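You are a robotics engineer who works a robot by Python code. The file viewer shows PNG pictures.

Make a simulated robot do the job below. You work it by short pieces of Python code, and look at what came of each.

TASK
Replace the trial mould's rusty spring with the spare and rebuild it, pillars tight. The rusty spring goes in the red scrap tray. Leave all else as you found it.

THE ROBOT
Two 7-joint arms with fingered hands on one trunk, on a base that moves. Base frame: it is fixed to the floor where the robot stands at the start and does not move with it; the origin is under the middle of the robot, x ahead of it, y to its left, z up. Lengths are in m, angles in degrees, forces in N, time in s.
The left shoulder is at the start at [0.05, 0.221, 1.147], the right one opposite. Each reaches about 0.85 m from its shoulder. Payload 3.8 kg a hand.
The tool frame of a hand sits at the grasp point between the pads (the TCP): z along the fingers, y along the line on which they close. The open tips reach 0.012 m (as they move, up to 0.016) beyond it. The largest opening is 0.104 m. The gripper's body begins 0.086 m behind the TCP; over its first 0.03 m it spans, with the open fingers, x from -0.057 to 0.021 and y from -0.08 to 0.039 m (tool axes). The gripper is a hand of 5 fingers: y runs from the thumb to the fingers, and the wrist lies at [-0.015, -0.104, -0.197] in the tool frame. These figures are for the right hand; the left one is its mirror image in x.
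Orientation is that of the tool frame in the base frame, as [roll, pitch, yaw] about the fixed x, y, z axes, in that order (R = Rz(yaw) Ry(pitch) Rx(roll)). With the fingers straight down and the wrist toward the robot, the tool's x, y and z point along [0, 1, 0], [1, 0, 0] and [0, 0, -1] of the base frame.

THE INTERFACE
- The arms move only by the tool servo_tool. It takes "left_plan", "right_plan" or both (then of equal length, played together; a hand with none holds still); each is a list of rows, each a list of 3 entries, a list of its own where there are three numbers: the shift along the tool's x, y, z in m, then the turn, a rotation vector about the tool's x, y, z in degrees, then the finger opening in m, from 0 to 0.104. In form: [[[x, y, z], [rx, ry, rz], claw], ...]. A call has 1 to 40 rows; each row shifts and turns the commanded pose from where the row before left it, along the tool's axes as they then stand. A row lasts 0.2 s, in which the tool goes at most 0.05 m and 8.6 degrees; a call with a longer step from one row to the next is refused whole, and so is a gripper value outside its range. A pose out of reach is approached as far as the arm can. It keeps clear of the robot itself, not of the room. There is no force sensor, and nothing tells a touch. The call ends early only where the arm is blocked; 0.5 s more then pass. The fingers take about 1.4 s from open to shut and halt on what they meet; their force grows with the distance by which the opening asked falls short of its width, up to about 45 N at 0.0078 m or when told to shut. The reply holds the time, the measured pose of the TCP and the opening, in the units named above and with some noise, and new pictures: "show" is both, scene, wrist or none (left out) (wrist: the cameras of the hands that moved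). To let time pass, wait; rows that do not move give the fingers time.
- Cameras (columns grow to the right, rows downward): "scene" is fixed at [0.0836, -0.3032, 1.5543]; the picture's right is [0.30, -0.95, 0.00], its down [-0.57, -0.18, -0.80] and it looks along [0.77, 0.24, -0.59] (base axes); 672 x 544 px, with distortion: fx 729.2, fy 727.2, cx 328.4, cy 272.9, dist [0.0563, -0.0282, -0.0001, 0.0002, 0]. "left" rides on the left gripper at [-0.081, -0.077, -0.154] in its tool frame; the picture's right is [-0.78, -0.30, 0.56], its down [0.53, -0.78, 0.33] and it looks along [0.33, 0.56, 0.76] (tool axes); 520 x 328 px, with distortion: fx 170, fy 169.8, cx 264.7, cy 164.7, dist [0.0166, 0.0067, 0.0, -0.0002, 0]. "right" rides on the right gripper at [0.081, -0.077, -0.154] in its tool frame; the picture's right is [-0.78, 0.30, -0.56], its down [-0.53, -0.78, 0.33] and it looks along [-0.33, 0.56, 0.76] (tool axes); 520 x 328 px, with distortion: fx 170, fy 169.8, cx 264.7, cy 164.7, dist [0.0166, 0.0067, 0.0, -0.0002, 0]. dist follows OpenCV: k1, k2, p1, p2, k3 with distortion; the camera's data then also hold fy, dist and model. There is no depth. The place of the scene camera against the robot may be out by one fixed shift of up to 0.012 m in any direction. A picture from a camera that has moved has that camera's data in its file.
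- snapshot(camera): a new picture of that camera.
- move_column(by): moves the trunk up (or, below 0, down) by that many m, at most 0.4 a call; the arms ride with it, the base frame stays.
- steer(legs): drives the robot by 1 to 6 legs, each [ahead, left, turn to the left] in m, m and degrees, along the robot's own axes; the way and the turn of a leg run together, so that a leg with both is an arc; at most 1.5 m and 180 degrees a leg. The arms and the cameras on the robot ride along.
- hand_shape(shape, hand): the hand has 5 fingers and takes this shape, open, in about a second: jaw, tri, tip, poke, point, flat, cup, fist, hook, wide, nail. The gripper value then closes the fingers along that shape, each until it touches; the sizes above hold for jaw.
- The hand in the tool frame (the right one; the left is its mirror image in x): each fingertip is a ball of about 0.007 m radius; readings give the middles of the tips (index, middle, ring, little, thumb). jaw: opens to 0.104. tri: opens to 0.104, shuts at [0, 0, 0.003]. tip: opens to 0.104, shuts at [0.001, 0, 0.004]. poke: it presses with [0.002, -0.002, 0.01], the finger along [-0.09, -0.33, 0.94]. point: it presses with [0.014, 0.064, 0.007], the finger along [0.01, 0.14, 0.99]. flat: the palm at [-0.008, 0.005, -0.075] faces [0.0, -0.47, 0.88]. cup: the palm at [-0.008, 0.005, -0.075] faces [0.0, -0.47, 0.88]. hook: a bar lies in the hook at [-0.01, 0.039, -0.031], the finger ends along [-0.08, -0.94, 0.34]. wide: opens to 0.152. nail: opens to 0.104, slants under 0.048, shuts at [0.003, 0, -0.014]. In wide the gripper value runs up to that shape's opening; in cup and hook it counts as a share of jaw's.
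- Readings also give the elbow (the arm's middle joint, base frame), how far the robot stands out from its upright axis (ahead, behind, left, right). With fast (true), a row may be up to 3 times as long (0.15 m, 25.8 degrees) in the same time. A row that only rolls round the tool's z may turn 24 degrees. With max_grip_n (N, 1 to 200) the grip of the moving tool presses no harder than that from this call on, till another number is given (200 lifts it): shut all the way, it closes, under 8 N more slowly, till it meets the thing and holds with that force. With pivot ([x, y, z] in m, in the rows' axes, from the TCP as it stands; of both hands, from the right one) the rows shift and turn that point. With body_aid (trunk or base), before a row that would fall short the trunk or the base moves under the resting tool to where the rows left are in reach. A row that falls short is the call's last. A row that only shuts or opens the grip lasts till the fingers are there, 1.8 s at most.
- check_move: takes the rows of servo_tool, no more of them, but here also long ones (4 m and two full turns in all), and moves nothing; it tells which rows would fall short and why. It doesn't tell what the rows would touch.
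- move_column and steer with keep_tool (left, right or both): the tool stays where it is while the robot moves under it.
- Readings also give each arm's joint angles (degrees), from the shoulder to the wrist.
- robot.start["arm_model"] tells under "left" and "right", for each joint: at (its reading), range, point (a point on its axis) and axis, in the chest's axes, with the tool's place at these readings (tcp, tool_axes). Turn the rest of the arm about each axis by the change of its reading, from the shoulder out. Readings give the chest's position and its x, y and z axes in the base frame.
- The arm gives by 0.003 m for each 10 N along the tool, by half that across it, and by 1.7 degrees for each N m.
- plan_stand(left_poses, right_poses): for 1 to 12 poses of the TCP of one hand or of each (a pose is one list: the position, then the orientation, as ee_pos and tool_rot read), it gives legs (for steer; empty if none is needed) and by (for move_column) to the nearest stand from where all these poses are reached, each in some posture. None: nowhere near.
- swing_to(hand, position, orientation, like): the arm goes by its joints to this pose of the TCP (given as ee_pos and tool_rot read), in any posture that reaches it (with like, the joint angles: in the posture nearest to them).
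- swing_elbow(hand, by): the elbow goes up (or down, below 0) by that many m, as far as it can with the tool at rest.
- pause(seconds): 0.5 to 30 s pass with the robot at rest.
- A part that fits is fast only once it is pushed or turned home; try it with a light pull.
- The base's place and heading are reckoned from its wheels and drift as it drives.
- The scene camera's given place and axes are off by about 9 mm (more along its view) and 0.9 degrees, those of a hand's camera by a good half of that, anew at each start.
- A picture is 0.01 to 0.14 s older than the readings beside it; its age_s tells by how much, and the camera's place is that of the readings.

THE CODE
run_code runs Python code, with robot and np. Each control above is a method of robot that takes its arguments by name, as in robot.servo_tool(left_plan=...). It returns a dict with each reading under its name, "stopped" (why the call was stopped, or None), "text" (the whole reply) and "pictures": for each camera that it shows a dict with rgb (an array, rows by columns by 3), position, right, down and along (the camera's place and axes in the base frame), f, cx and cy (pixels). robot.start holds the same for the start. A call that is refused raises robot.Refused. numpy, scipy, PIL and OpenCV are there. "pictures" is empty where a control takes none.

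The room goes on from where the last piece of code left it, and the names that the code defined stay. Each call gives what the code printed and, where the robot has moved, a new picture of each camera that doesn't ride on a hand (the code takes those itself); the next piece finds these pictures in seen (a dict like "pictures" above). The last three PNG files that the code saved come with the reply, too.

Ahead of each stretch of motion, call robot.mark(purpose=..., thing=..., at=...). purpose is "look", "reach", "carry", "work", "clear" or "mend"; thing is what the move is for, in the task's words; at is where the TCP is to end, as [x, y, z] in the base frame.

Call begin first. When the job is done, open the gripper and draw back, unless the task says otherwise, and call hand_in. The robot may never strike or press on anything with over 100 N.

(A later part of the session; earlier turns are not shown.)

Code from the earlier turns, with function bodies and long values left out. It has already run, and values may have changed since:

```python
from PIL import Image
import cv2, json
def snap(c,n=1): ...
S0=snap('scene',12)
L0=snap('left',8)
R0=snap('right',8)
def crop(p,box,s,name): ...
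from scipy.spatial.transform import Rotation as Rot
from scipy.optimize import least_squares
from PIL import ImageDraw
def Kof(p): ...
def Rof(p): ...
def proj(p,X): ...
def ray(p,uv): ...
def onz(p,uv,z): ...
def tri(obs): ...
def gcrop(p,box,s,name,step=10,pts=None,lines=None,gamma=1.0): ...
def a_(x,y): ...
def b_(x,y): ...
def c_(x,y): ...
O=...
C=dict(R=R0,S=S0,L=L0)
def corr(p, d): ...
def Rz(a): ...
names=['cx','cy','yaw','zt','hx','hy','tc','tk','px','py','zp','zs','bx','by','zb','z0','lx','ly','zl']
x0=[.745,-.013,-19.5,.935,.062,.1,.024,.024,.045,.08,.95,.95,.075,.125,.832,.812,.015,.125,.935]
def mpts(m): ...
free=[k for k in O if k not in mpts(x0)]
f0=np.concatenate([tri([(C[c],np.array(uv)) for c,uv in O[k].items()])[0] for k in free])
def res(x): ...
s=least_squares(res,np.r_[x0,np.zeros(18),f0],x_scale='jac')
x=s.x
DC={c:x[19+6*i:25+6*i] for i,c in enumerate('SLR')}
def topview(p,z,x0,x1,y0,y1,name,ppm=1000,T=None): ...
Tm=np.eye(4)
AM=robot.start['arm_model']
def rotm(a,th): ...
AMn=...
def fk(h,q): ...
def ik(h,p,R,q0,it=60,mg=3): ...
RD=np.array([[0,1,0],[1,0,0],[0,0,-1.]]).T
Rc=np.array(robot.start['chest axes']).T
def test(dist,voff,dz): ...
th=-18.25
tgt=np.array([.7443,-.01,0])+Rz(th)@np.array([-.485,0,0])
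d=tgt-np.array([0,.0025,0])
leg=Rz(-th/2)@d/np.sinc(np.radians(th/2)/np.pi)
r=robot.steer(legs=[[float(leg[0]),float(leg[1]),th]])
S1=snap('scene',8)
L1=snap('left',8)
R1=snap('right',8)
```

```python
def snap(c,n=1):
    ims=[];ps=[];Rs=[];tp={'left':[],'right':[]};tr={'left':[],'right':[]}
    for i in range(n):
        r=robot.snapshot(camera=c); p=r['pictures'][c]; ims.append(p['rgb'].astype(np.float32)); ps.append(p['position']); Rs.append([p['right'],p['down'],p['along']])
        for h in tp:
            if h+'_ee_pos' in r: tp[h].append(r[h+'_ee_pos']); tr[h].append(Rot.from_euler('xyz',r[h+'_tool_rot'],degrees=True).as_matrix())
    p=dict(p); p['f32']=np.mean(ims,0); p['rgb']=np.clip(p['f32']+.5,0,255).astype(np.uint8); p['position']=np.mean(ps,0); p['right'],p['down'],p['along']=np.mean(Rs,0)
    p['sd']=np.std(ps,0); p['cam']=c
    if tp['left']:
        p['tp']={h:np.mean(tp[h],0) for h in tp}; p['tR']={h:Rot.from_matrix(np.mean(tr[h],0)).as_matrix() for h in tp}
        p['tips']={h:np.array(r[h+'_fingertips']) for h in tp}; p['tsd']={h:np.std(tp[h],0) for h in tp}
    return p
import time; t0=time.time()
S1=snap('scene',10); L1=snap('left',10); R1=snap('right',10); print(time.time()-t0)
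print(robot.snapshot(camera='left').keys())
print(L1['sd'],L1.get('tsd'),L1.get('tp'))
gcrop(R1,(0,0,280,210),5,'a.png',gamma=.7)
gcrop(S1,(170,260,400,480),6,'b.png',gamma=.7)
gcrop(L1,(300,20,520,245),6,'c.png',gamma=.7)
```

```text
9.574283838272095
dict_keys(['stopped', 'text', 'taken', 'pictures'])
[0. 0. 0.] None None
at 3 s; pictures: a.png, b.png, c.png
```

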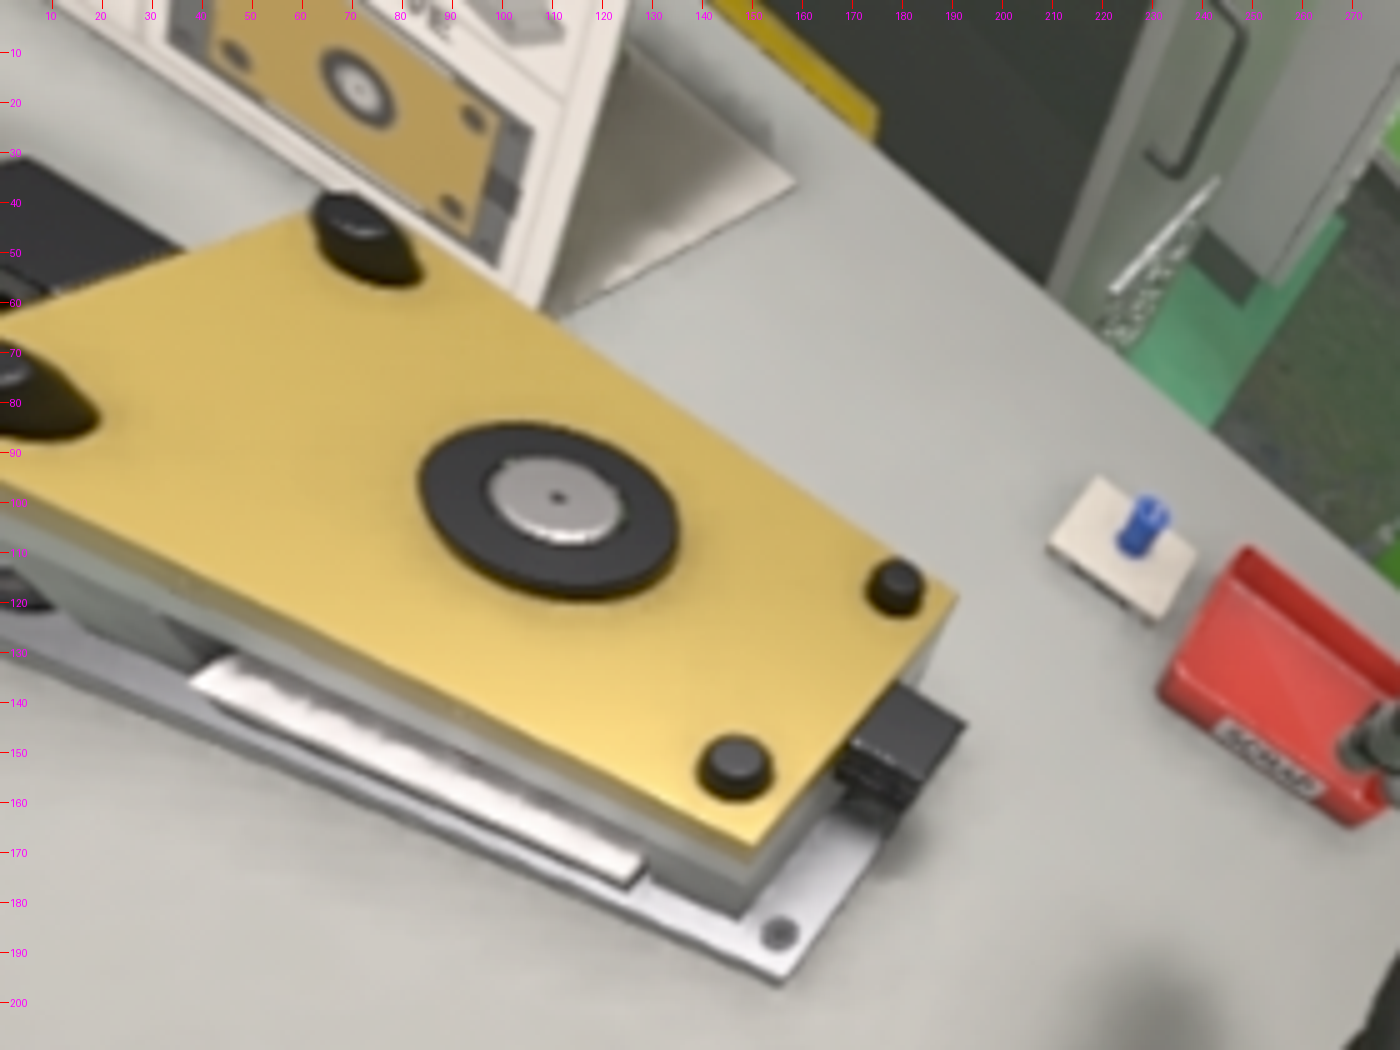

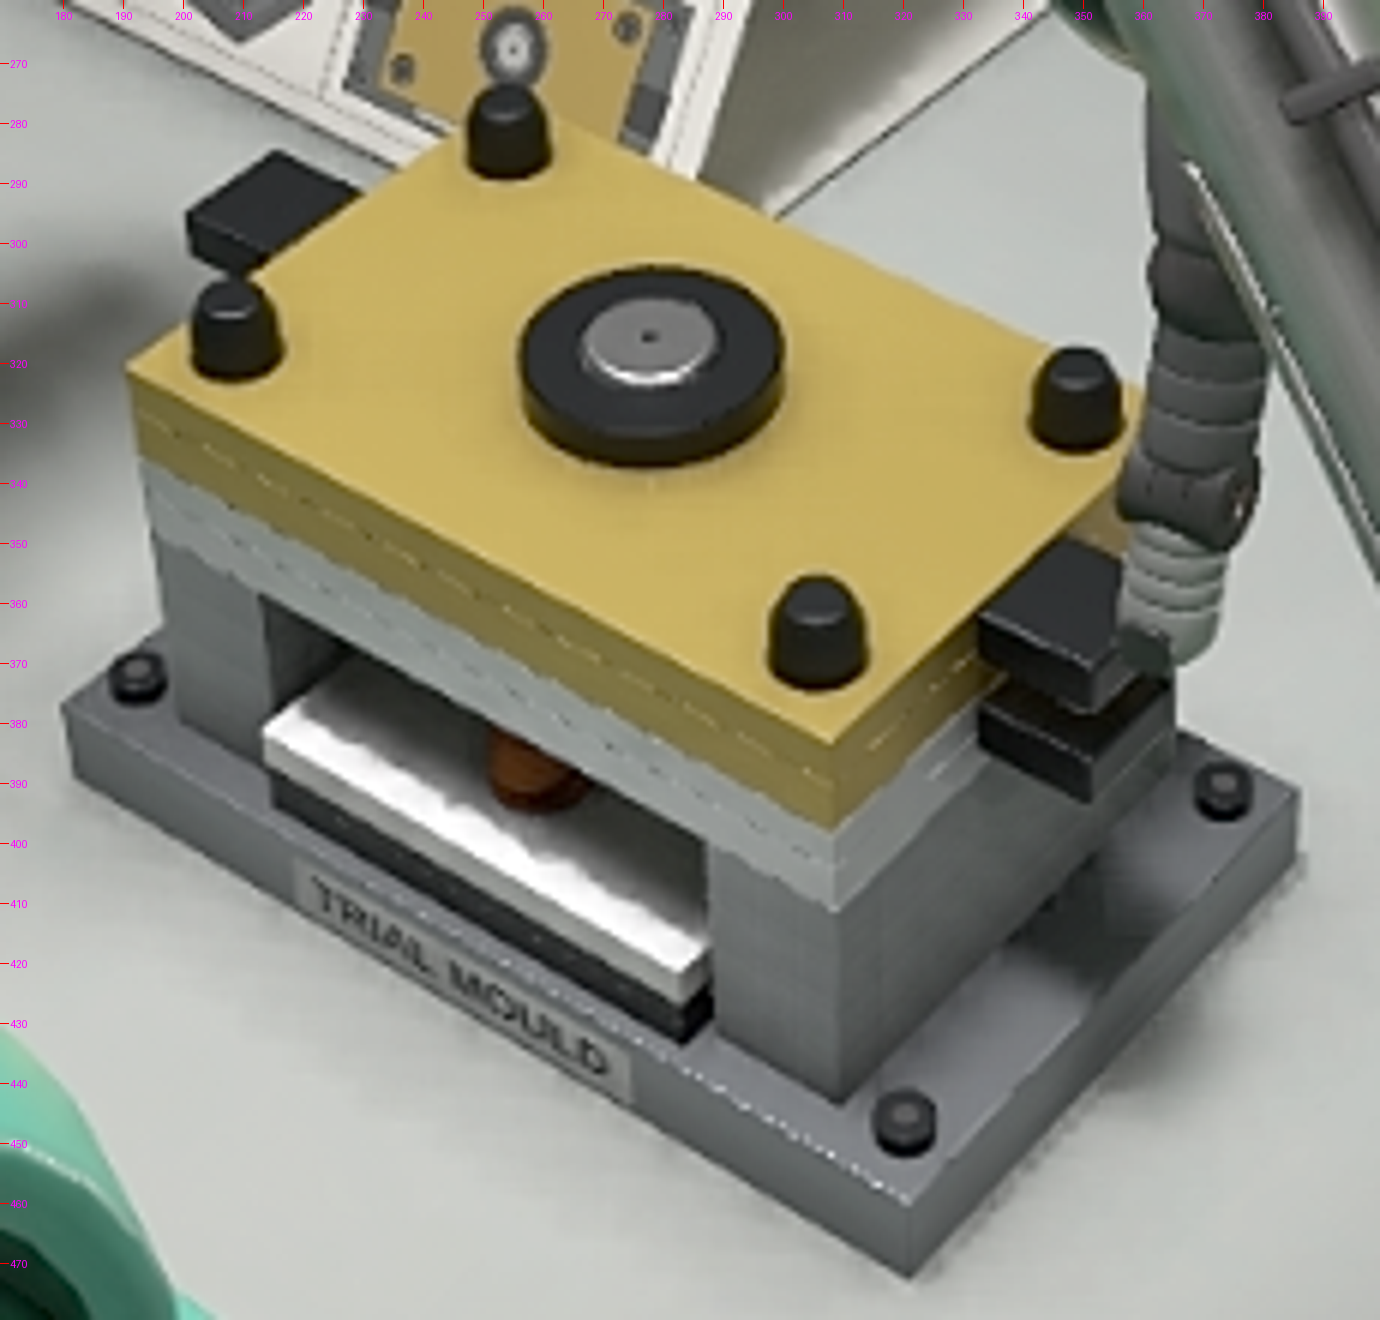

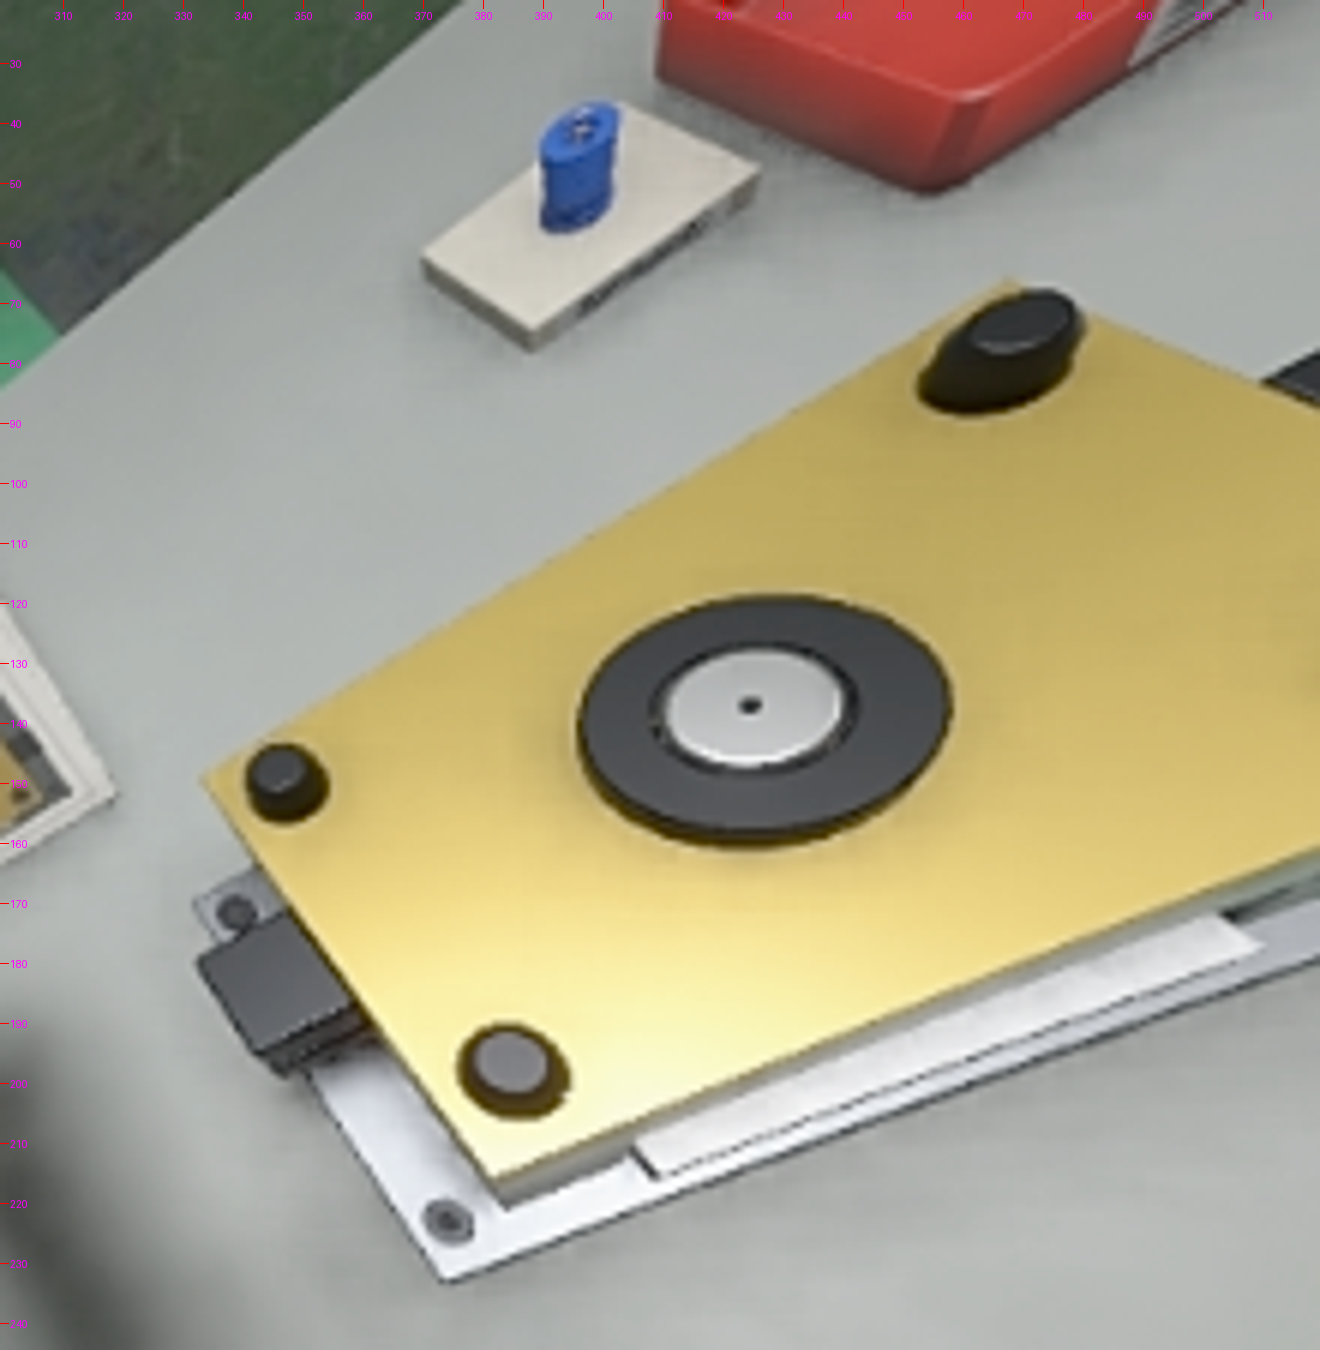

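```python
def px(box,s,D): return {k:np.array([box[0]+v[0]/s-.5,box[1]+v[1]/s-.5]) for k,v in D.items()}
V={}
V['R0']=dict(p=R0,c='R',ep=0,o={k:np.array(o['R']) for k,o in O.items() if 'R' in o},s=.5)
V['L0']=dict(p=L0,c='L',ep=0,o={k:np.array(o['L']) for k,o in O.items() if 'L' in o},s=.5)
so={k:np.array(o['S']) for k,o in O.items() if 'S' in o}
so.update(px((170,260),6,dict(pFR=(817,596),topFR=(833,742),cavFRb=(833,830),coreFRb=(836,908),coreFLb=(152,538),baseFLt=(60,708),baseFLb=(75,778),baseFRt=(913,1202),baseFRb=(910,1278),baseBRt=(1299,792),baseBRb=(1294,858),
  boltFL=(137,668),boltFR=(905,1112),boltBR=(1224,781),lugR_F=(1092,672),lugR_Fb=(1090,712),lugR_Fi=(980,613),clugR_F=(1091,762),clugR_Fb=(1088,803),clugR_Fi=(980,710),spFR=(840,1104))))
V['S']=dict(p=S1,c='S',ep=0,o=so,s=.35)
V['R1']=dict(p=R1,c='R',ep=1,s=.35,o=px((0,0),5,dict(sprue=(558,497),topFR=(753,848),topBR=(960,596),pFR=(737,759),pBR=(899,577),pBL=(350,215),lugR_B=(969,724),lugR_F=(919,783),lugL_B=(24,155),baseFRt=(779,985),boltFR=(779,934),spFR=(738,918),
   spare=(1152,511),blockFL=(1046,543),blockBL=(1098,475),blockFR=(1156,620),blockBR=(1198,554),standBR=(798,183))))
V['L1']=dict(p=L1,c='L',ep=1,s=.35,o=px((300,20),6,dict(sprue=(750,705),topFL=(497,1181),topBL=(199,779),topBR=(1010,277),pFL=(510,1063),pBL=(280,767),pBR=(1022,320),lugL_B=(196,964),lugL_F=(258,1052),baseFLt=(446,1282),baseBLt=(191,901),boltFL=(448,1222),boltBL=(236,912),
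   spare=(581,131),blockFL=(530,332),blockBL=(421,258),blockFR=(762,168))))
PM=dict(cx=.7443,cy=-.01,yaw=-18.25,zt=.929,hx=.062,hy=.097,tc=.025,tk=.024,px=.045,py=.081,zp=.945,zs=.943,bx=.074,by=.124,zb=.82,z0=.8,lx=.0145,ly=.126,zl=.927,lt=.012,zl2=.9,ox=.06,oy=.11,zo=.827)
def mloc(g):
    D={'sprue':(0,0,g['zs'])}
    for a,su in(('F',-1),('B',1)):
        for b,sv in(('L',1),('R',-1)):
            n=a+b
            D['top'+n]=(su*g['hx'],sv*g['hy'],g['zt']); D['cav'+n+'b']=(su*g['hx'],sv*g['hy'],g['zt']-g['tc']); D['core'+n+'b']=(su*g['hx'],sv*g['hy'],g['zt']-g['tc']-g['tk'])
            D['core'+n]=D['cav'+n+'b']
            D['sp'+n]=(su*g['hx'],sv*g['hy'],g['zb'])
            D['p'+n]=(su*g['px'],sv*g['py'],g['zp']); D['base'+n+'t']=(su*g['bx'],sv*g['by'],g['zb']); D['base'+n+'b']=(su*g['bx'],sv*g['by'],g['z0'])
            D['bolt'+n]=(su*g['ox'],sv*g['oy'],g['zo'])
            for pre,z in(('lug',g['zl']),('clug',g['zl2'])):
                m=pre+b+'_'+a; D[m]=(su*g['lx'],sv*g['ly'],z); D[m+'b']=(su*g['lx'],sv*g['ly'],z-g['lt']); D[m+'i']=(su*g['lx'],sv*g['hy'],z)
    return D
def mworld(g):
    R=Rz(g['yaw']); return {k:R@np.array(v)+[g['cx'],g['cy'],0] for k,v in mloc(g).items()}
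FP={k:x[37+3*i:40+3*i] for i,k in enumerate(free) if not k.startswith('bolt')}
ODO=np.zeros(3)
def shiftcam(p,odo):
    R=Rz(odo[2]); c=np.array([.28,.14,0]); q=dict(p); q['position']=R@(p['position']-c)+c+[odo[0],odo[1],0]
    for k in('right','down','along'): q[k]=R@p[k]
    return q
def camof(p,c,ep,DC_=None,odo=None):
    q=corr(p,(DC_ or DC)[c]); return shiftcam(q,ODO if odo is None else odo) if ep==0 else q
def BA(verbose=True):
    global PM,FP,DC,ODO
    pk=list(PM); fk_=list(FP); n=len(pk); vk=[k for k in V if V[k]['c']!='S']
    def unpack(x):
        g=dict(zip(pk,x[:n])); d={c:x[n+6*i:n+6+6*i] for i,c in enumerate('SLR')}; odo=x[n+18:n+21]
        fp={k:x[n+21+3*i:n+24+3*i] for i,k in enumerate(fk_)}; e=x[n+21+3*len(fk_):].reshape(-1,6)
        return g,d,odo,fp,dict(zip(vk,e))
    def res(x,rep=False):
        g,d,odo,fp,e=unpack(x); X=mworld(g); X.update(fp); r=[]
        for k,v in V.items():
            q=camof(v['p'],v['c'],v['ep'],d,odo)
            if k in e: q=corr(q,e[k]); r+=list(e[k][:3]/.0004)+list(e[k][3:]/np.radians(.08))
            ks=list(v['o']); err=proj(q,np.array([X[j] for j in ks]))-np.array([v['o'][j] for j in ks])
            r+=list(err.ravel()/v['s'])
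            if rep: print(k,'rms %.2f'%err.std(),{j:np.round(ee,1).tolist() for j,ee in zip(ks,err) if np.abs(ee).max()>.8})
            for Xw,uv,sg in v.get('fix',[]):
                ee=proj(q,Xw)[0]-uv; r+=list(ee/sg)
                if rep: print('  fix',np.round(ee,1))
        r+=list(d['S'][:3]/.009)+list(d['S'][3:]/np.radians(.6))
        for c in 'LR': r+=list(d[c][:3]/.0035)+list(d[c][3:]/np.radians(.35))
        r+=list(odo/[.01,.01,1]); r.append((X['standBR'][2]-g['z0']-.001)/.002)
        r+=[(X[k][2]-X['blockBL'][2])/.0005 for k in('blockFL','blockFR','blockBR')]
        return np.array(r)
    x0=np.r_[[PM[k] for k in pk],DC['S'],DC['L'],DC['R'],ODO,np.concatenate([FP[k] for k in fk_]),np.zeros(6*len(vk))]
    s=least_squares(res,x0,x_scale='jac',loss='soft_l1',f_scale=2,max_nfev=40)
    PM,DC,ODO,FP,e=unpack(s.x); sd=np.sqrt(np.diag(np.linalg.inv(s.jac.T@s.jac)))
    if verbose:
        res(s.x,True); print({k:(round(float(PM[k]),4),round(float(sd[i]),4)) for i,k in enumerate(pk)})
        for c in 'SLR': print(c,DC[c][:3],np.degrees(DC[c][3:]))
        print('odo',ODO); print(FP)
BA()
im=Image.new('RGB',(1400,1300))
tips={h:np.array(r[h+'_ee_pos'])+np.array(r[h+'_fingertips'])@Rot.from_euler('xyz',r[h+'_tool_rot'],degrees=True).as_matrix().T for h in('left','right')}
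SC=camof(S1,'S',0)
im.paste(gcrop(S1,(340,260,490,380),5,None,pts=proj(SC,tips['right']),gamma=.6),(0,0))
im.paste(gcrop(S1,(95,130,215,240),5,None,pts=proj(SC,tips['left']),gamma=.6),(760,0))
im.paste(gcrop(L1,(200,130,310,275),4.7,None,pts=proj(camof(L1,'L',1),tips['left']),gamma=.6),(0,610))
im.paste(gcrop(R1,(220,120,330,265),4.7,None,pts=proj(camof(R1,'R',1),tips['right']),gamma=.6),(600,610))
im.save('a.png')
```

```text
R0 rms 0.50 {'pBL': [1.0, 1.0], 'pFR': [0.8, -0.0], 'cavFLb': [-0.9, -0.5], 'coreFLb': [-0.8, -0.8], 'baseFLb': [-0.5, 1.1], 'blockFL': [0.6, -1.0]}
L0 rms 0.53 {'pFL': [-1.1, -0.8], 'pBL': [-0.8, 0.1], 'pFR': [-1.0, -0.4], 'pBR': [-1.4, -0.1], 'lugL_F': [0.2, 2.0]}
S rms 0.35 {'coreFRb': [0.1, 1.0], 'lugR_Fi': [-0.8, -0.5], 'clugR_Fi': [-0.8, -0.9], 'spFR': [0.3, 0.8]}
R1 rms 0.46 {'lugR_B': [-1.0, -0.0], 'baseFRt': [0.8, -1.0], 'spFR': [-0.3, 1.6]}
L1 rms 0.32 {}
{'cx': (0.7472, 0.0034), 'cy': (-0.0141, 0.0031), 'yaw': (-18.3195, 0.2667), 'zt': (0.9283, 0.0054), 'hx': (0.0629, 0.0009), 'hy': (0.0978, 0.0013), 'tc': (0.0253, 0.0006), 'tk': (0.0237, 0.0007), 'px': (0.045, 0.0006), 'py': (0.0812, 0.0011), 'zp': (0.9442, 0.0052), 'zs': (0.9429, 0.0052), 'bx': (0.0745, 0.001), 'by': (0.1243, 0.0017), 'zb': (0.8202, 0.0066), 'z0': (0.797, 0.0069), 'lx': (0.0151, 0.0003), 'ly': (0.1271, 0.0017), 'zl': (0.9276, 0.0054), 'lt': (0.0116, 0.0006), 'zl2': (0.9009, 0.0057), 'ox': (0.0602, 0.0008), 'oy': (0.1129, 0.0015), 'zo': (0.8271, 0.0066)}
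S [-0.0004  0.0165 -0.0017] [ 0.5535 -0.9346 -0.4667]
L [-0.0009 -0.008   0.0024] [-0.5512  0.0242 -0.1313]
R [-0.0023  0.0023 -0.0044] [-0.5744  0.4852 -0.0448]
odo [-0.0005 -0.0015 -0.198 ]
{'spare': array([ 0.9419, -0.2269,  0.8472]), 'blockFL': array([ 0.9212, -0.1775,  0.8093]), 'blockBL': array([ 0.9874, -0.1995,  0.8095]), 'blockFR': array([ 0.8955, -0.252 ,  0.8099]), 'blockBR': array([ 0.9627, -0.274 ,  0.8095]), 'standBR': array([ 1.1049, -0.0041,  0.798 ])}
at 3 s; pictures: a.png
```

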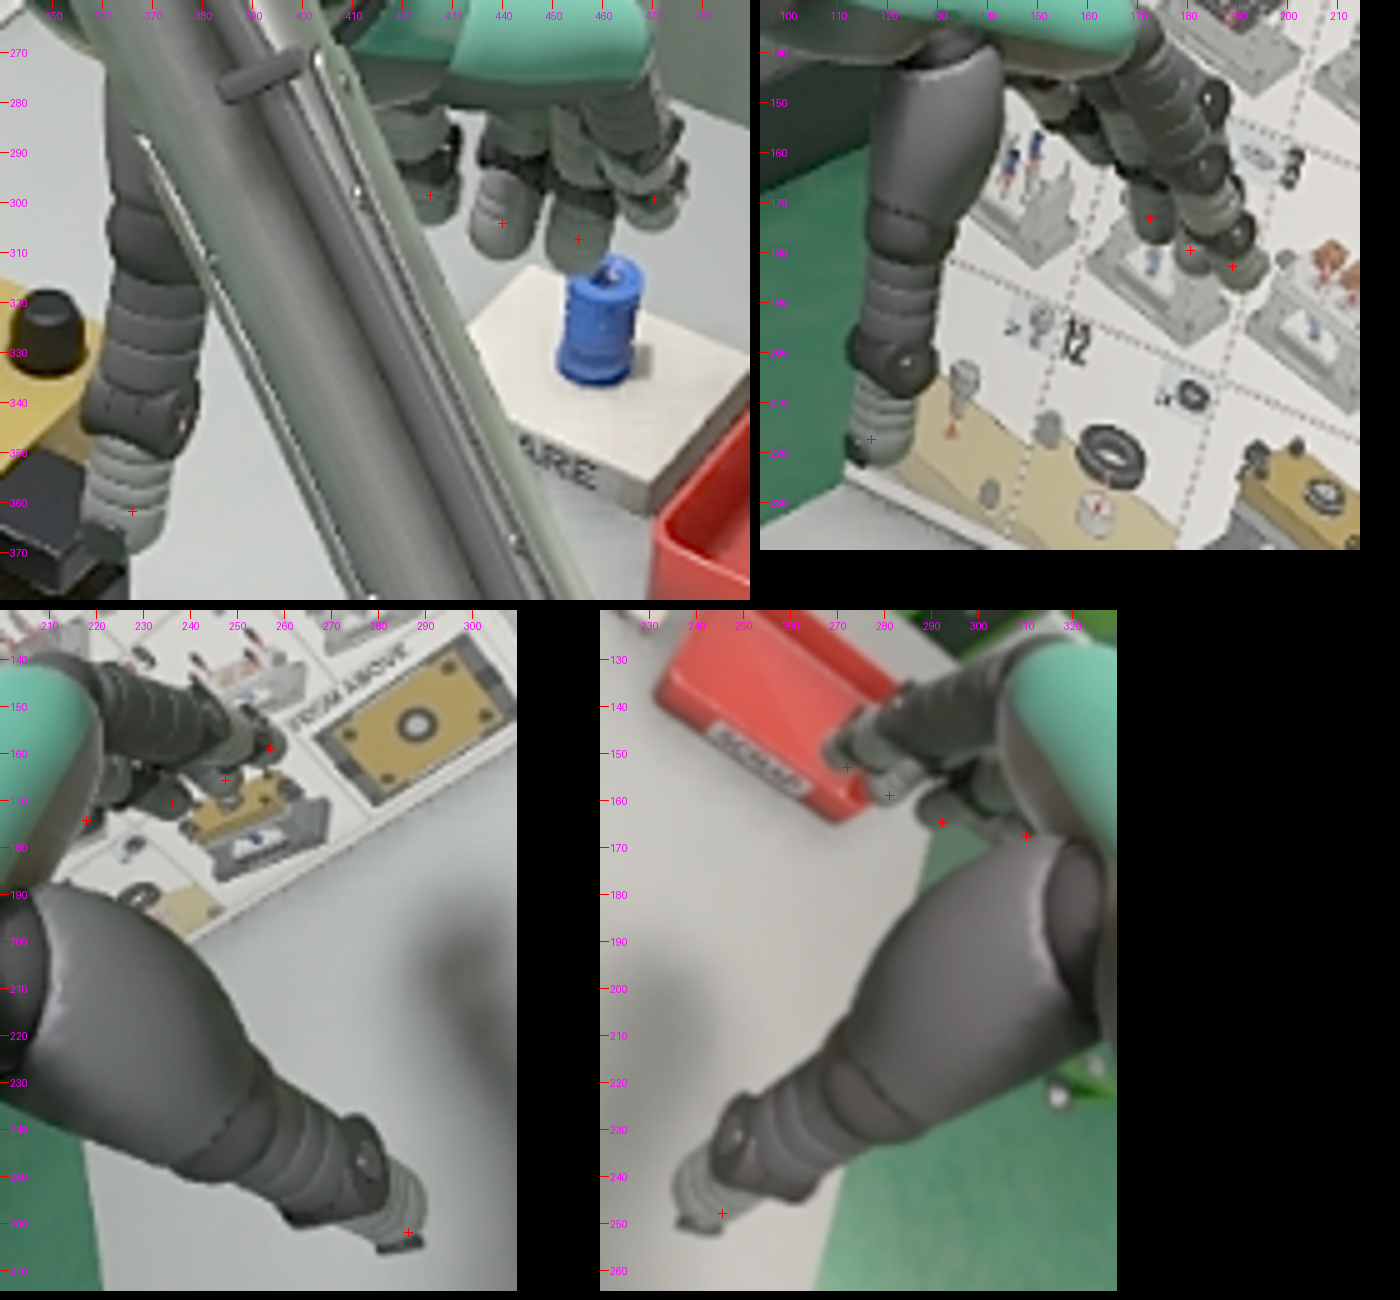

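```python
def pp(box,s,off,xy): return np.array([box[0]+(xy[0]-off[0])/s-.5,box[1]+(xy[1]-off[1])/s-.5])
tr_,tl_=tips['right'],tips['left']
V['S']['ep']=0
SF=[(tr_[1],pp((340,260),5,(0,0),(502,228)),1),(tr_[2],pp((340,260),5,(0,0),(578,238)),1),(tr_[4],pp((340,260),5,(0,0),(127,515)),1.5),
    (tl_[4],pp((95,130),5,(760,0),(880,435)),1.5),(tl_[0],pp((95,130),5,(760,0),(1243,268)),1.2),(tl_[2],pp((95,130),5,(760,0),(1152,220)),1.2)]
V['S']['fix']=SF
V['L1']['fix']=[(tl_[i],pp((200,130),4.7,(0,610),xy),1.5) for i,xy in((4,(399,1225)),(0,(265,742)),(1,(226,786)),(2,(163,800)))]
V['R1']['fix']=[(tr_[i],pp((220,120),4.7,(600,610),xy),1.5) for i,xy in((4,(701,1208)),(0,(843,750)),(1,(888,783)),(2,(935,808)))]
BA()
def T_(p,R):
    T=np.eye(4); T[:3,:3]=R; T[:3,3]=p; return T
def rdT(r,h): return T_(r[h+'_ee_pos'],Rot.from_euler('xyz',r[h+'_tool_rot'],degrees=True).as_matrix())
def camT(p): return T_(p['position'],Rof(p).T)
MO={'left':[np.linalg.inv(rdT(robot.start,'left'))@camT(L0),np.linalg.inv(rdT(r,'left'))@camT(L1)],'right':[np.linalg.inv(rdT(robot.start,'right'))@camT(R0),np.linalg.inv(rdT(r,'right'))@camT(R1)]}
for h in MO:
    for M in MO[h]: print(h,M[:3,3],Rot.from_matrix(M[:3,:3]).as_rotvec(degrees=True))
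def mount(h):
    # mirror-averaged mount of the hand camera in the tool frame
    Sx=np.diag([-1,1,1,1.]); o='left' if h=='right' else 'right'
    A=np.array(MO[h]+[Sx@M@Sx for M in MO[o]]); return T_(A[:,:3,3].mean(0),Rot.from_matrix(A[:,:3,:3]).mean().as_matrix())
def toolT(p): return camT(p)@np.linalg.inv(mount(p['cam']))
CMD={'left':toolT(L1),'right':toolT(R1)}
def MT(): return T_([PM['cx'],PM['cy'],0],Rz(PM['yaw']))
TM=MT()
def pose(u,v,z,roll=0,lean=0,pitch=0): return TM@T_([u,v,z],Rz(roll)@Rot.from_euler('xy',[lean,pitch],degrees=True).as_matrix()@RD)
def inM(T):
    A=np.linalg.inv(TM)@T; e=Rot.from_matrix(A[:3,:3]@RD.T).as_euler('xyz',degrees=True); return np.r_[A[:3,3],e]
GAP={'left':.104,'right':.104}
def interp(A,B,t): return T_(A[:3,3]*(1-t)+B[:3,3]*t,A[:3,:3]@Rot.from_rotvec(t*Rot.from_matrix(A[:3,:3].T@B[:3,:3]).as_rotvec()).as_matrix())
def rows_of(T0,Ts,gs):
    out=[];A=T0
    for B,g in zip(Ts,gs):
        D=np.linalg.inv(A)@B; out.append([[float(a) for a in D[:3,3]],[float(a) for a in Rot.from_matrix(D[:3,:3]).as_rotvec(degrees=True)],float(g)]); A=B
    return out
def chk(**W):
    kw={h+'_plan':rows_of(CMD[h],Ts,[GAP[h]]*len(Ts)) for h,Ts in W.items()}
    try: print(robot.check_move(**kw)['text'])
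    except robot.Refused as e: print('REF',e)
print(inM(CMD['left']),inM(CMD['right']))
def both(L): return dict(left=[pose(u,v+.113,z) for u,v,z in L],right=[pose(u,v-.113,z) for u,v,z in L])
chk(**both([(0,0,.97),(0,0,.925),(0,0,.985),(-.06,.30,.985),(-.06,.30,.819)]))
chk(**both([(0,0,.97),(0,0,.925),(0,0,.985),(-.06,-.29,.985),(-.06,-.29,.819)]))
```

```text
R0 rms 0.50 {'pBL': [1.0, 1.0], 'cavFLb': [-0.9, -0.5], 'coreFLb': [-0.8, -0.8], 'baseFLb': [-0.5, 1.2], 'blockFL': [0.7, -1.0]}
L0 rms 0.53 {'pFL': [-1.1, -0.8], 'pBL': [-0.8, 0.1], 'pFR': [-0.9, -0.4], 'pBR': [-1.4, -0.1], 'lugL_F': [0.2, 2.0]}
S rms 0.35 {'coreFRb': [0.1, 1.0], 'clugR_Fi': [-0.8, -0.9], 'spFR': [0.3, 0.8]}
  fix [-0.3 -0.7]
  fix [-0.3  0.4]
  fix [ 0.7 -0.9]
  fix [-1.   0.8]
  fix [-1.5 -0.2]
  fix [ 0.3 -0.2]
R1 rms 0.47 {'lugR_B': [-1.0, -0.1], 'baseFRt': [0.8, -1.0], 'spFR': [-0.3, 1.5]}
  fix [ 3.  -1.4]
  fix [-0.1  2.5]
  fix [-0.7  1.5]
  fix [0.3 1.9]
L1 rms 0.32 {}
  fix [-0.2 -0.8]
  fix [0.  1.2]
  fix [-1.1 -1.5]
  fix [1.1 0.3]
{'cx': (0.7444, 0.001), 'cy': (-0.015, 0.0006), 'yaw': (-18.2307, 0.1332), 'zt': (0.9304, 0.0013), 'hx': (0.0628, 0.0003), 'hy': (0.0977, 0.0003), 'tc': (0.0253, 0.0005), 'tk': (0.0236, 0.0007), 'px': (0.045, 0.0002), 'py': (0.0811, 0.0003), 'zp': (0.9463, 0.0013), 'zs': (0.945, 0.0013), 'bx': (0.0744, 0.0003), 'by': (0.1241, 0.0004), 'zb': (0.8225, 0.0017), 'z0': (0.7993, 0.0018), 'lx': (0.0151, 0.0002), 'ly': (0.127, 0.0004), 'zl': (0.9298, 0.0013), 'lt': (0.0115, 0.0006), 'zl2': (0.9031, 0.0015), 'ox': (0.0601, 0.0003), 'oy': (0.1128, 0.0004), 'zo': (0.8294, 0.0017)}
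S [ 0.0011  0.0163 -0.0039] [ 0.5442 -1.0014 -0.5184]
L [ 0.0002 -0.0078 -0.0007] [-0.5911  0.0321 -0.185 ]
R [-0.0003  0.0044 -0.0059] [-0.5075  0.4197 -0.0859]
odo [-0.0007 -0.0012 -0.1781]
{'spare': array([ 0.939 , -0.2271,  0.8497]), 'blockFL': array([ 0.9182, -0.1779,  0.8118]), 'blockBL': array([ 0.9843, -0.1996,  0.812 ]), 'blockFR': array([ 0.8928, -0.2523,  0.8124]), 'blockBR': array([ 0.9598, -0.2741,  0.812 ]), 'standBR': array([ 1.1016, -0.0043,  0.8004])}
left [-0.0806 -0.0783 -0.1531] [ -38.6287  -38.5337 -143.7015]
left [-0.0814 -0.0777 -0.155 ] [ -38.6884  -38.543  -143.7205]
right [ 0.0826 -0.0765 -0.154 ] [-38.4342  38.5017 143.5615]
right [ 0.0804 -0.0764 -0.1539] [-38.7202  38.7347 143.5571]
[-0.0166  0.1913  1.0648  0.0189  0.1082 -0.5673] [-0.0724 -0.2229  1.087  -0.0572  0.0675 -0.6406]
every row is in reach
left fingertips at the last pose, as now bent (base frame): [[0.87, 0.372, 0.816], [0.876, 0.388, 0.815], [0.882, 0.404, 0.819], [0.884, 0.419, 0.838], [0.761, 0.414, 0.817]]
right fingertips at the last pose, as now bent (base frame): [[0.803, 0.17, 0.817], [0.798, 0.153, 0.816], [0.793, 0.137, 0.82], [0.786, 0.123, 0.839], [0.69, 0.201, 0.818]]
every row is in reach
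left fingertips at the last pose, as now bent (base frame): [[0.684, -0.188, 0.816], [0.691, -0.172, 0.815], [0.697, -0.156, 0.819], [0.699, -0.141, 0.838], [0.575, -0.146, 0.817]]
right fingertips at the last pose, as now bent (base frame): [[0.618, -0.391, 0.816], [0.614, -0.407, 0.815], [0.608, -0.423, 0.819], [0.602, -0.437, 0.838], [0.505, -0.36, 0.817]]
at 3 s; pictures: scene
```

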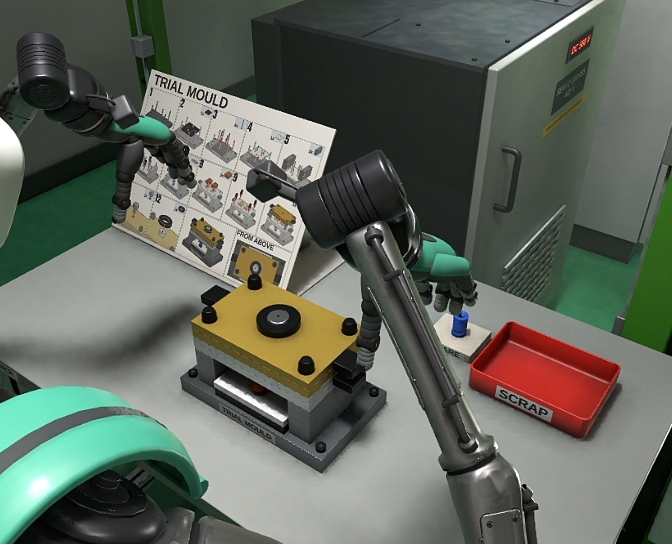

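```python
from scipy.interpolate import PchipInterpolator
LOG=[]
def dense(T0,Ws,blend):
    # polyline with rounded corners, densely sampled
    P=[T0]+list(Ws); out=[T0]; 
    L=[max(np.linalg.norm(P[i+1][:3,3]-P[i][:3,3]),1e-6) for i in range(len(P)-1)]
    for i in range(len(P)-1):
        a=0 if i==0 else min(blend,L[i]*.45,L[i-1]*.45)/L[i]
        last=i==len(P)-2
        bl=0 if last else min(blend,L[i]*.45,L[i+1]*.45)
        for t in np.linspace(a,1-bl/L[i],41)[1:]: out.append(interp(P[i],P[i+1],t))
        if not last:
            A=interp(P[i],P[i+1],1-bl/L[i]); B=interp(P[i+1],P[i+2],bl/L[i+1])
            for t in np.linspace(0,1,21)[1:]: out.append(interp(interp(A,P[i+1],t),interp(P[i+1],B,t),t))
    return out
def plan(W,v=.035,w=7.5,blend=.03,n=None,ease=True):
    D={h:dense(CMD[h],Ws,blend) for h,Ws in W.items()}
    cost=np.max([[max(np.linalg.norm(b[:3,3]-a[:3,3])/v,np.degrees(Rot.from_matrix(a[:3,:3].T@b[:3,:3]).magnitude())/w) for a,b in zip(d[:-1],d[1:])] for d in D.values()],axis=0)+1e-9
    s=np.r_[0,np.cumsum(cost)]
    if n is None:
        n=max(1,int(np.ceil(s[-1]+(1 if ease and s[-1]>1 else 0))))
    wt=np.ones(n)
    if ease and n>2: wt[0]=wt[-1]=.5
    tt=np.cumsum(wt)/wt.sum()*s[-1]; out={}
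    for h,d in D.items():
        idx=np.interp(tt,s,np.arange(len(s))); out[h]=[interp(d[min(int(i),len(d)-2)],d[min(int(i),len(d)-2)+1],i-min(int(i),len(d)-2)) for i in idx]
    return out
def play(Ts,gaps=None,quiet=False,check=True,**kw):
    global last
    G={}
    for h in Ts:
        g=(gaps or {}).get(h,GAP[h]); G[h]=list(g) if np.ndim(g) else [g]*len(Ts[h])
    pl={h+'_plan':rows_of(CMD[h],Ts[h],G[h]) for h in Ts}
    if check:
        t=robot.check_move(**pl)['text']
        if not t.startswith('every row is in reach'): print('NOT RUN:',t); raise RuntimeError('unreachable')
    last=robot.servo_tool(**pl,**kw)
    for h in Ts: CMD[h]=Ts[h][-1]; GAP[h]=G[h][-1]
    if last['stopped']: print('STOPPED',last['stopped'])
    if not quiet: state(list(Ts))
    if last['stopped']: raise RuntimeError('stopped')
    return last
def state(hs=('left','right')):
    for h in hs:
        p=robot.snapshot(camera=h)['pictures'][h]; p['cam']=h
        MO[h].append(np.linalg.inv(rdT(last,h))@camT(p))
        a=inM(toolT(p)); c=inM(CMD[h])
        print('%.1fs'%last['time_s'],h,'cmd',np.round(c[:3],4),np.round(c[3:],1),'err mm',np.round((a-c)[:3]*1000,1),np.round(((a-c)[3:]+180)%360-180,2),'gap',last[h+'_finger_gap'],'q',last[h+'_joint angles'])
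def go(gap=None,v=.035,w=7.5,blend=.03,n=None,kw={},ease=True,**W):
    W={h:(x if isinstance(x,list) else [x]) for h,x in W.items()}
    if gap is not None and not isinstance(gap,dict): gap={h:gap for h in W}
    return play(plan(W,v,w,blend,n,ease),gap,**kw)
def at(T): return [float(round(a,4)) for a in T[:3,3]]
robot.mark(purpose='reach',thing="cavity plate of the trial mould (both lugs)",at=at(pose(0,-.113,.926)))
go(gap=.056,left=[pose(0,.116,1.0),pose(0,.114,.958)],right=[pose(0,-.116,1.0),pose(0,-.114,.958)])
print(last['text'])
S2=snap('scene',6); L2=snap('left',6); R2=snap('right',6)
def tipsW(p,h=None):
    h=h or p['cam']; T=toolT(p) if p['cam']!='scene' else None
    return np.array(last[h+'_fingertips'])@T[:3,:3].T+T[:3,3]
def ov(p,c,extra=None):
    X=np.array(list(mworld(PM).values()))
    if extra is not None: X=np.r_[X,extra]
    return proj(camof(p,c,0 if c=='S' else 1),X)
gcrop(R2,(0,40,340,300),4,'a.png',gamma=.7,pts=proj(camof(R2,'R',1),tipsW(R2)))
gcrop(L2,(180,40,520,300),4,'c.png',gamma=.7,pts=proj(camof(L2,'L',1),tipsW(L2)))
gcrop(S2,(150,220,420,440),5,'b.png',gamma=.7,pts=proj(camof(S2,'S',0),np.r_[tipsW(L2),tipsW(R2)]))
```

```text
4.9s left cmd [-0.     0.114  0.958] [ 0.  0. -0.] err mm [ 0.1 -2.   1. ] [ 0.09  0.01 -0.18] gap 0.0561 q [61.2, 41.8, -49.6, 124.3, 39.1, -99.0, 59.0]
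4.9s right cmd [ 0.    -0.114  0.958] [ 0.  0. -0.] err mm [-0.6  2.  -0.5] [-0.04  0.   -0.13] gap 0.056 q [65.8, 43.7, -54.6, 123.8, 41.8, -95.9, 61.2]
time_s: 4.9
left_ee_pos: [0.7785, 0.0916, 0.9592]
left_tool_rot: [180.0, -0.1, 71.6]
left_finger_gap: 0.0561
left_shape: jaw
left_fingertips: [[-0.0067, 0.0357, 0.0033], [0.0111, 0.0346, 0.0036], [0.0271, 0.0365, -0.0001], [0.0434, 0.0383, -0.0128], [-0.0006, -0.0357, 0.0029]]
left_joint angles: [61.2, 41.8, -49.6, 124.3, 39.1, -99.0, 59.0]
left_elbow: [0.6458, 0.4356, 1.0213]
right_ee_pos: [0.7093, -0.1213, 0.958]
right_tool_rot: [179.9, 0.0, 71.7]
right_finger_gap: 0.056
right_shape: jaw
right_fingertips: [[0.006, 0.0344, 0.0042], [-0.0115, 0.0349, 0.0038], [-0.0271, 0.0362, -0.0003], [-0.0429, 0.038, -0.0135], [0.0006, -0.036, 0.0028]]
right_joint angles: [65.8, 43.7, -54.6, 123.8, 41.8, -95.9, 61.2]
right_elbow: [0.3911, -0.323, 1.0391]
left joints allow a turn about the tool's z of: [220.0, -110.0]
right joints allow a turn about the tool's z of: [110.0, -220.0]
trunk travel left (down, up): [-0.225, 0.231]
robot x, y, heading: [0.2789, 0.1417, -19.0]
stands out: [0.556, 0.344, 0.471, 0.477]
chest position: [0.2931, 0.1369, 1.1527]
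chest axes: [[0.9367, -0.3205, -0.1411], [0.3237, 0.9462, -0.0001], [0.1335, -0.0456, 0.99]]
at 5 s; pictures: scene, a.png, c.png, b.png
```

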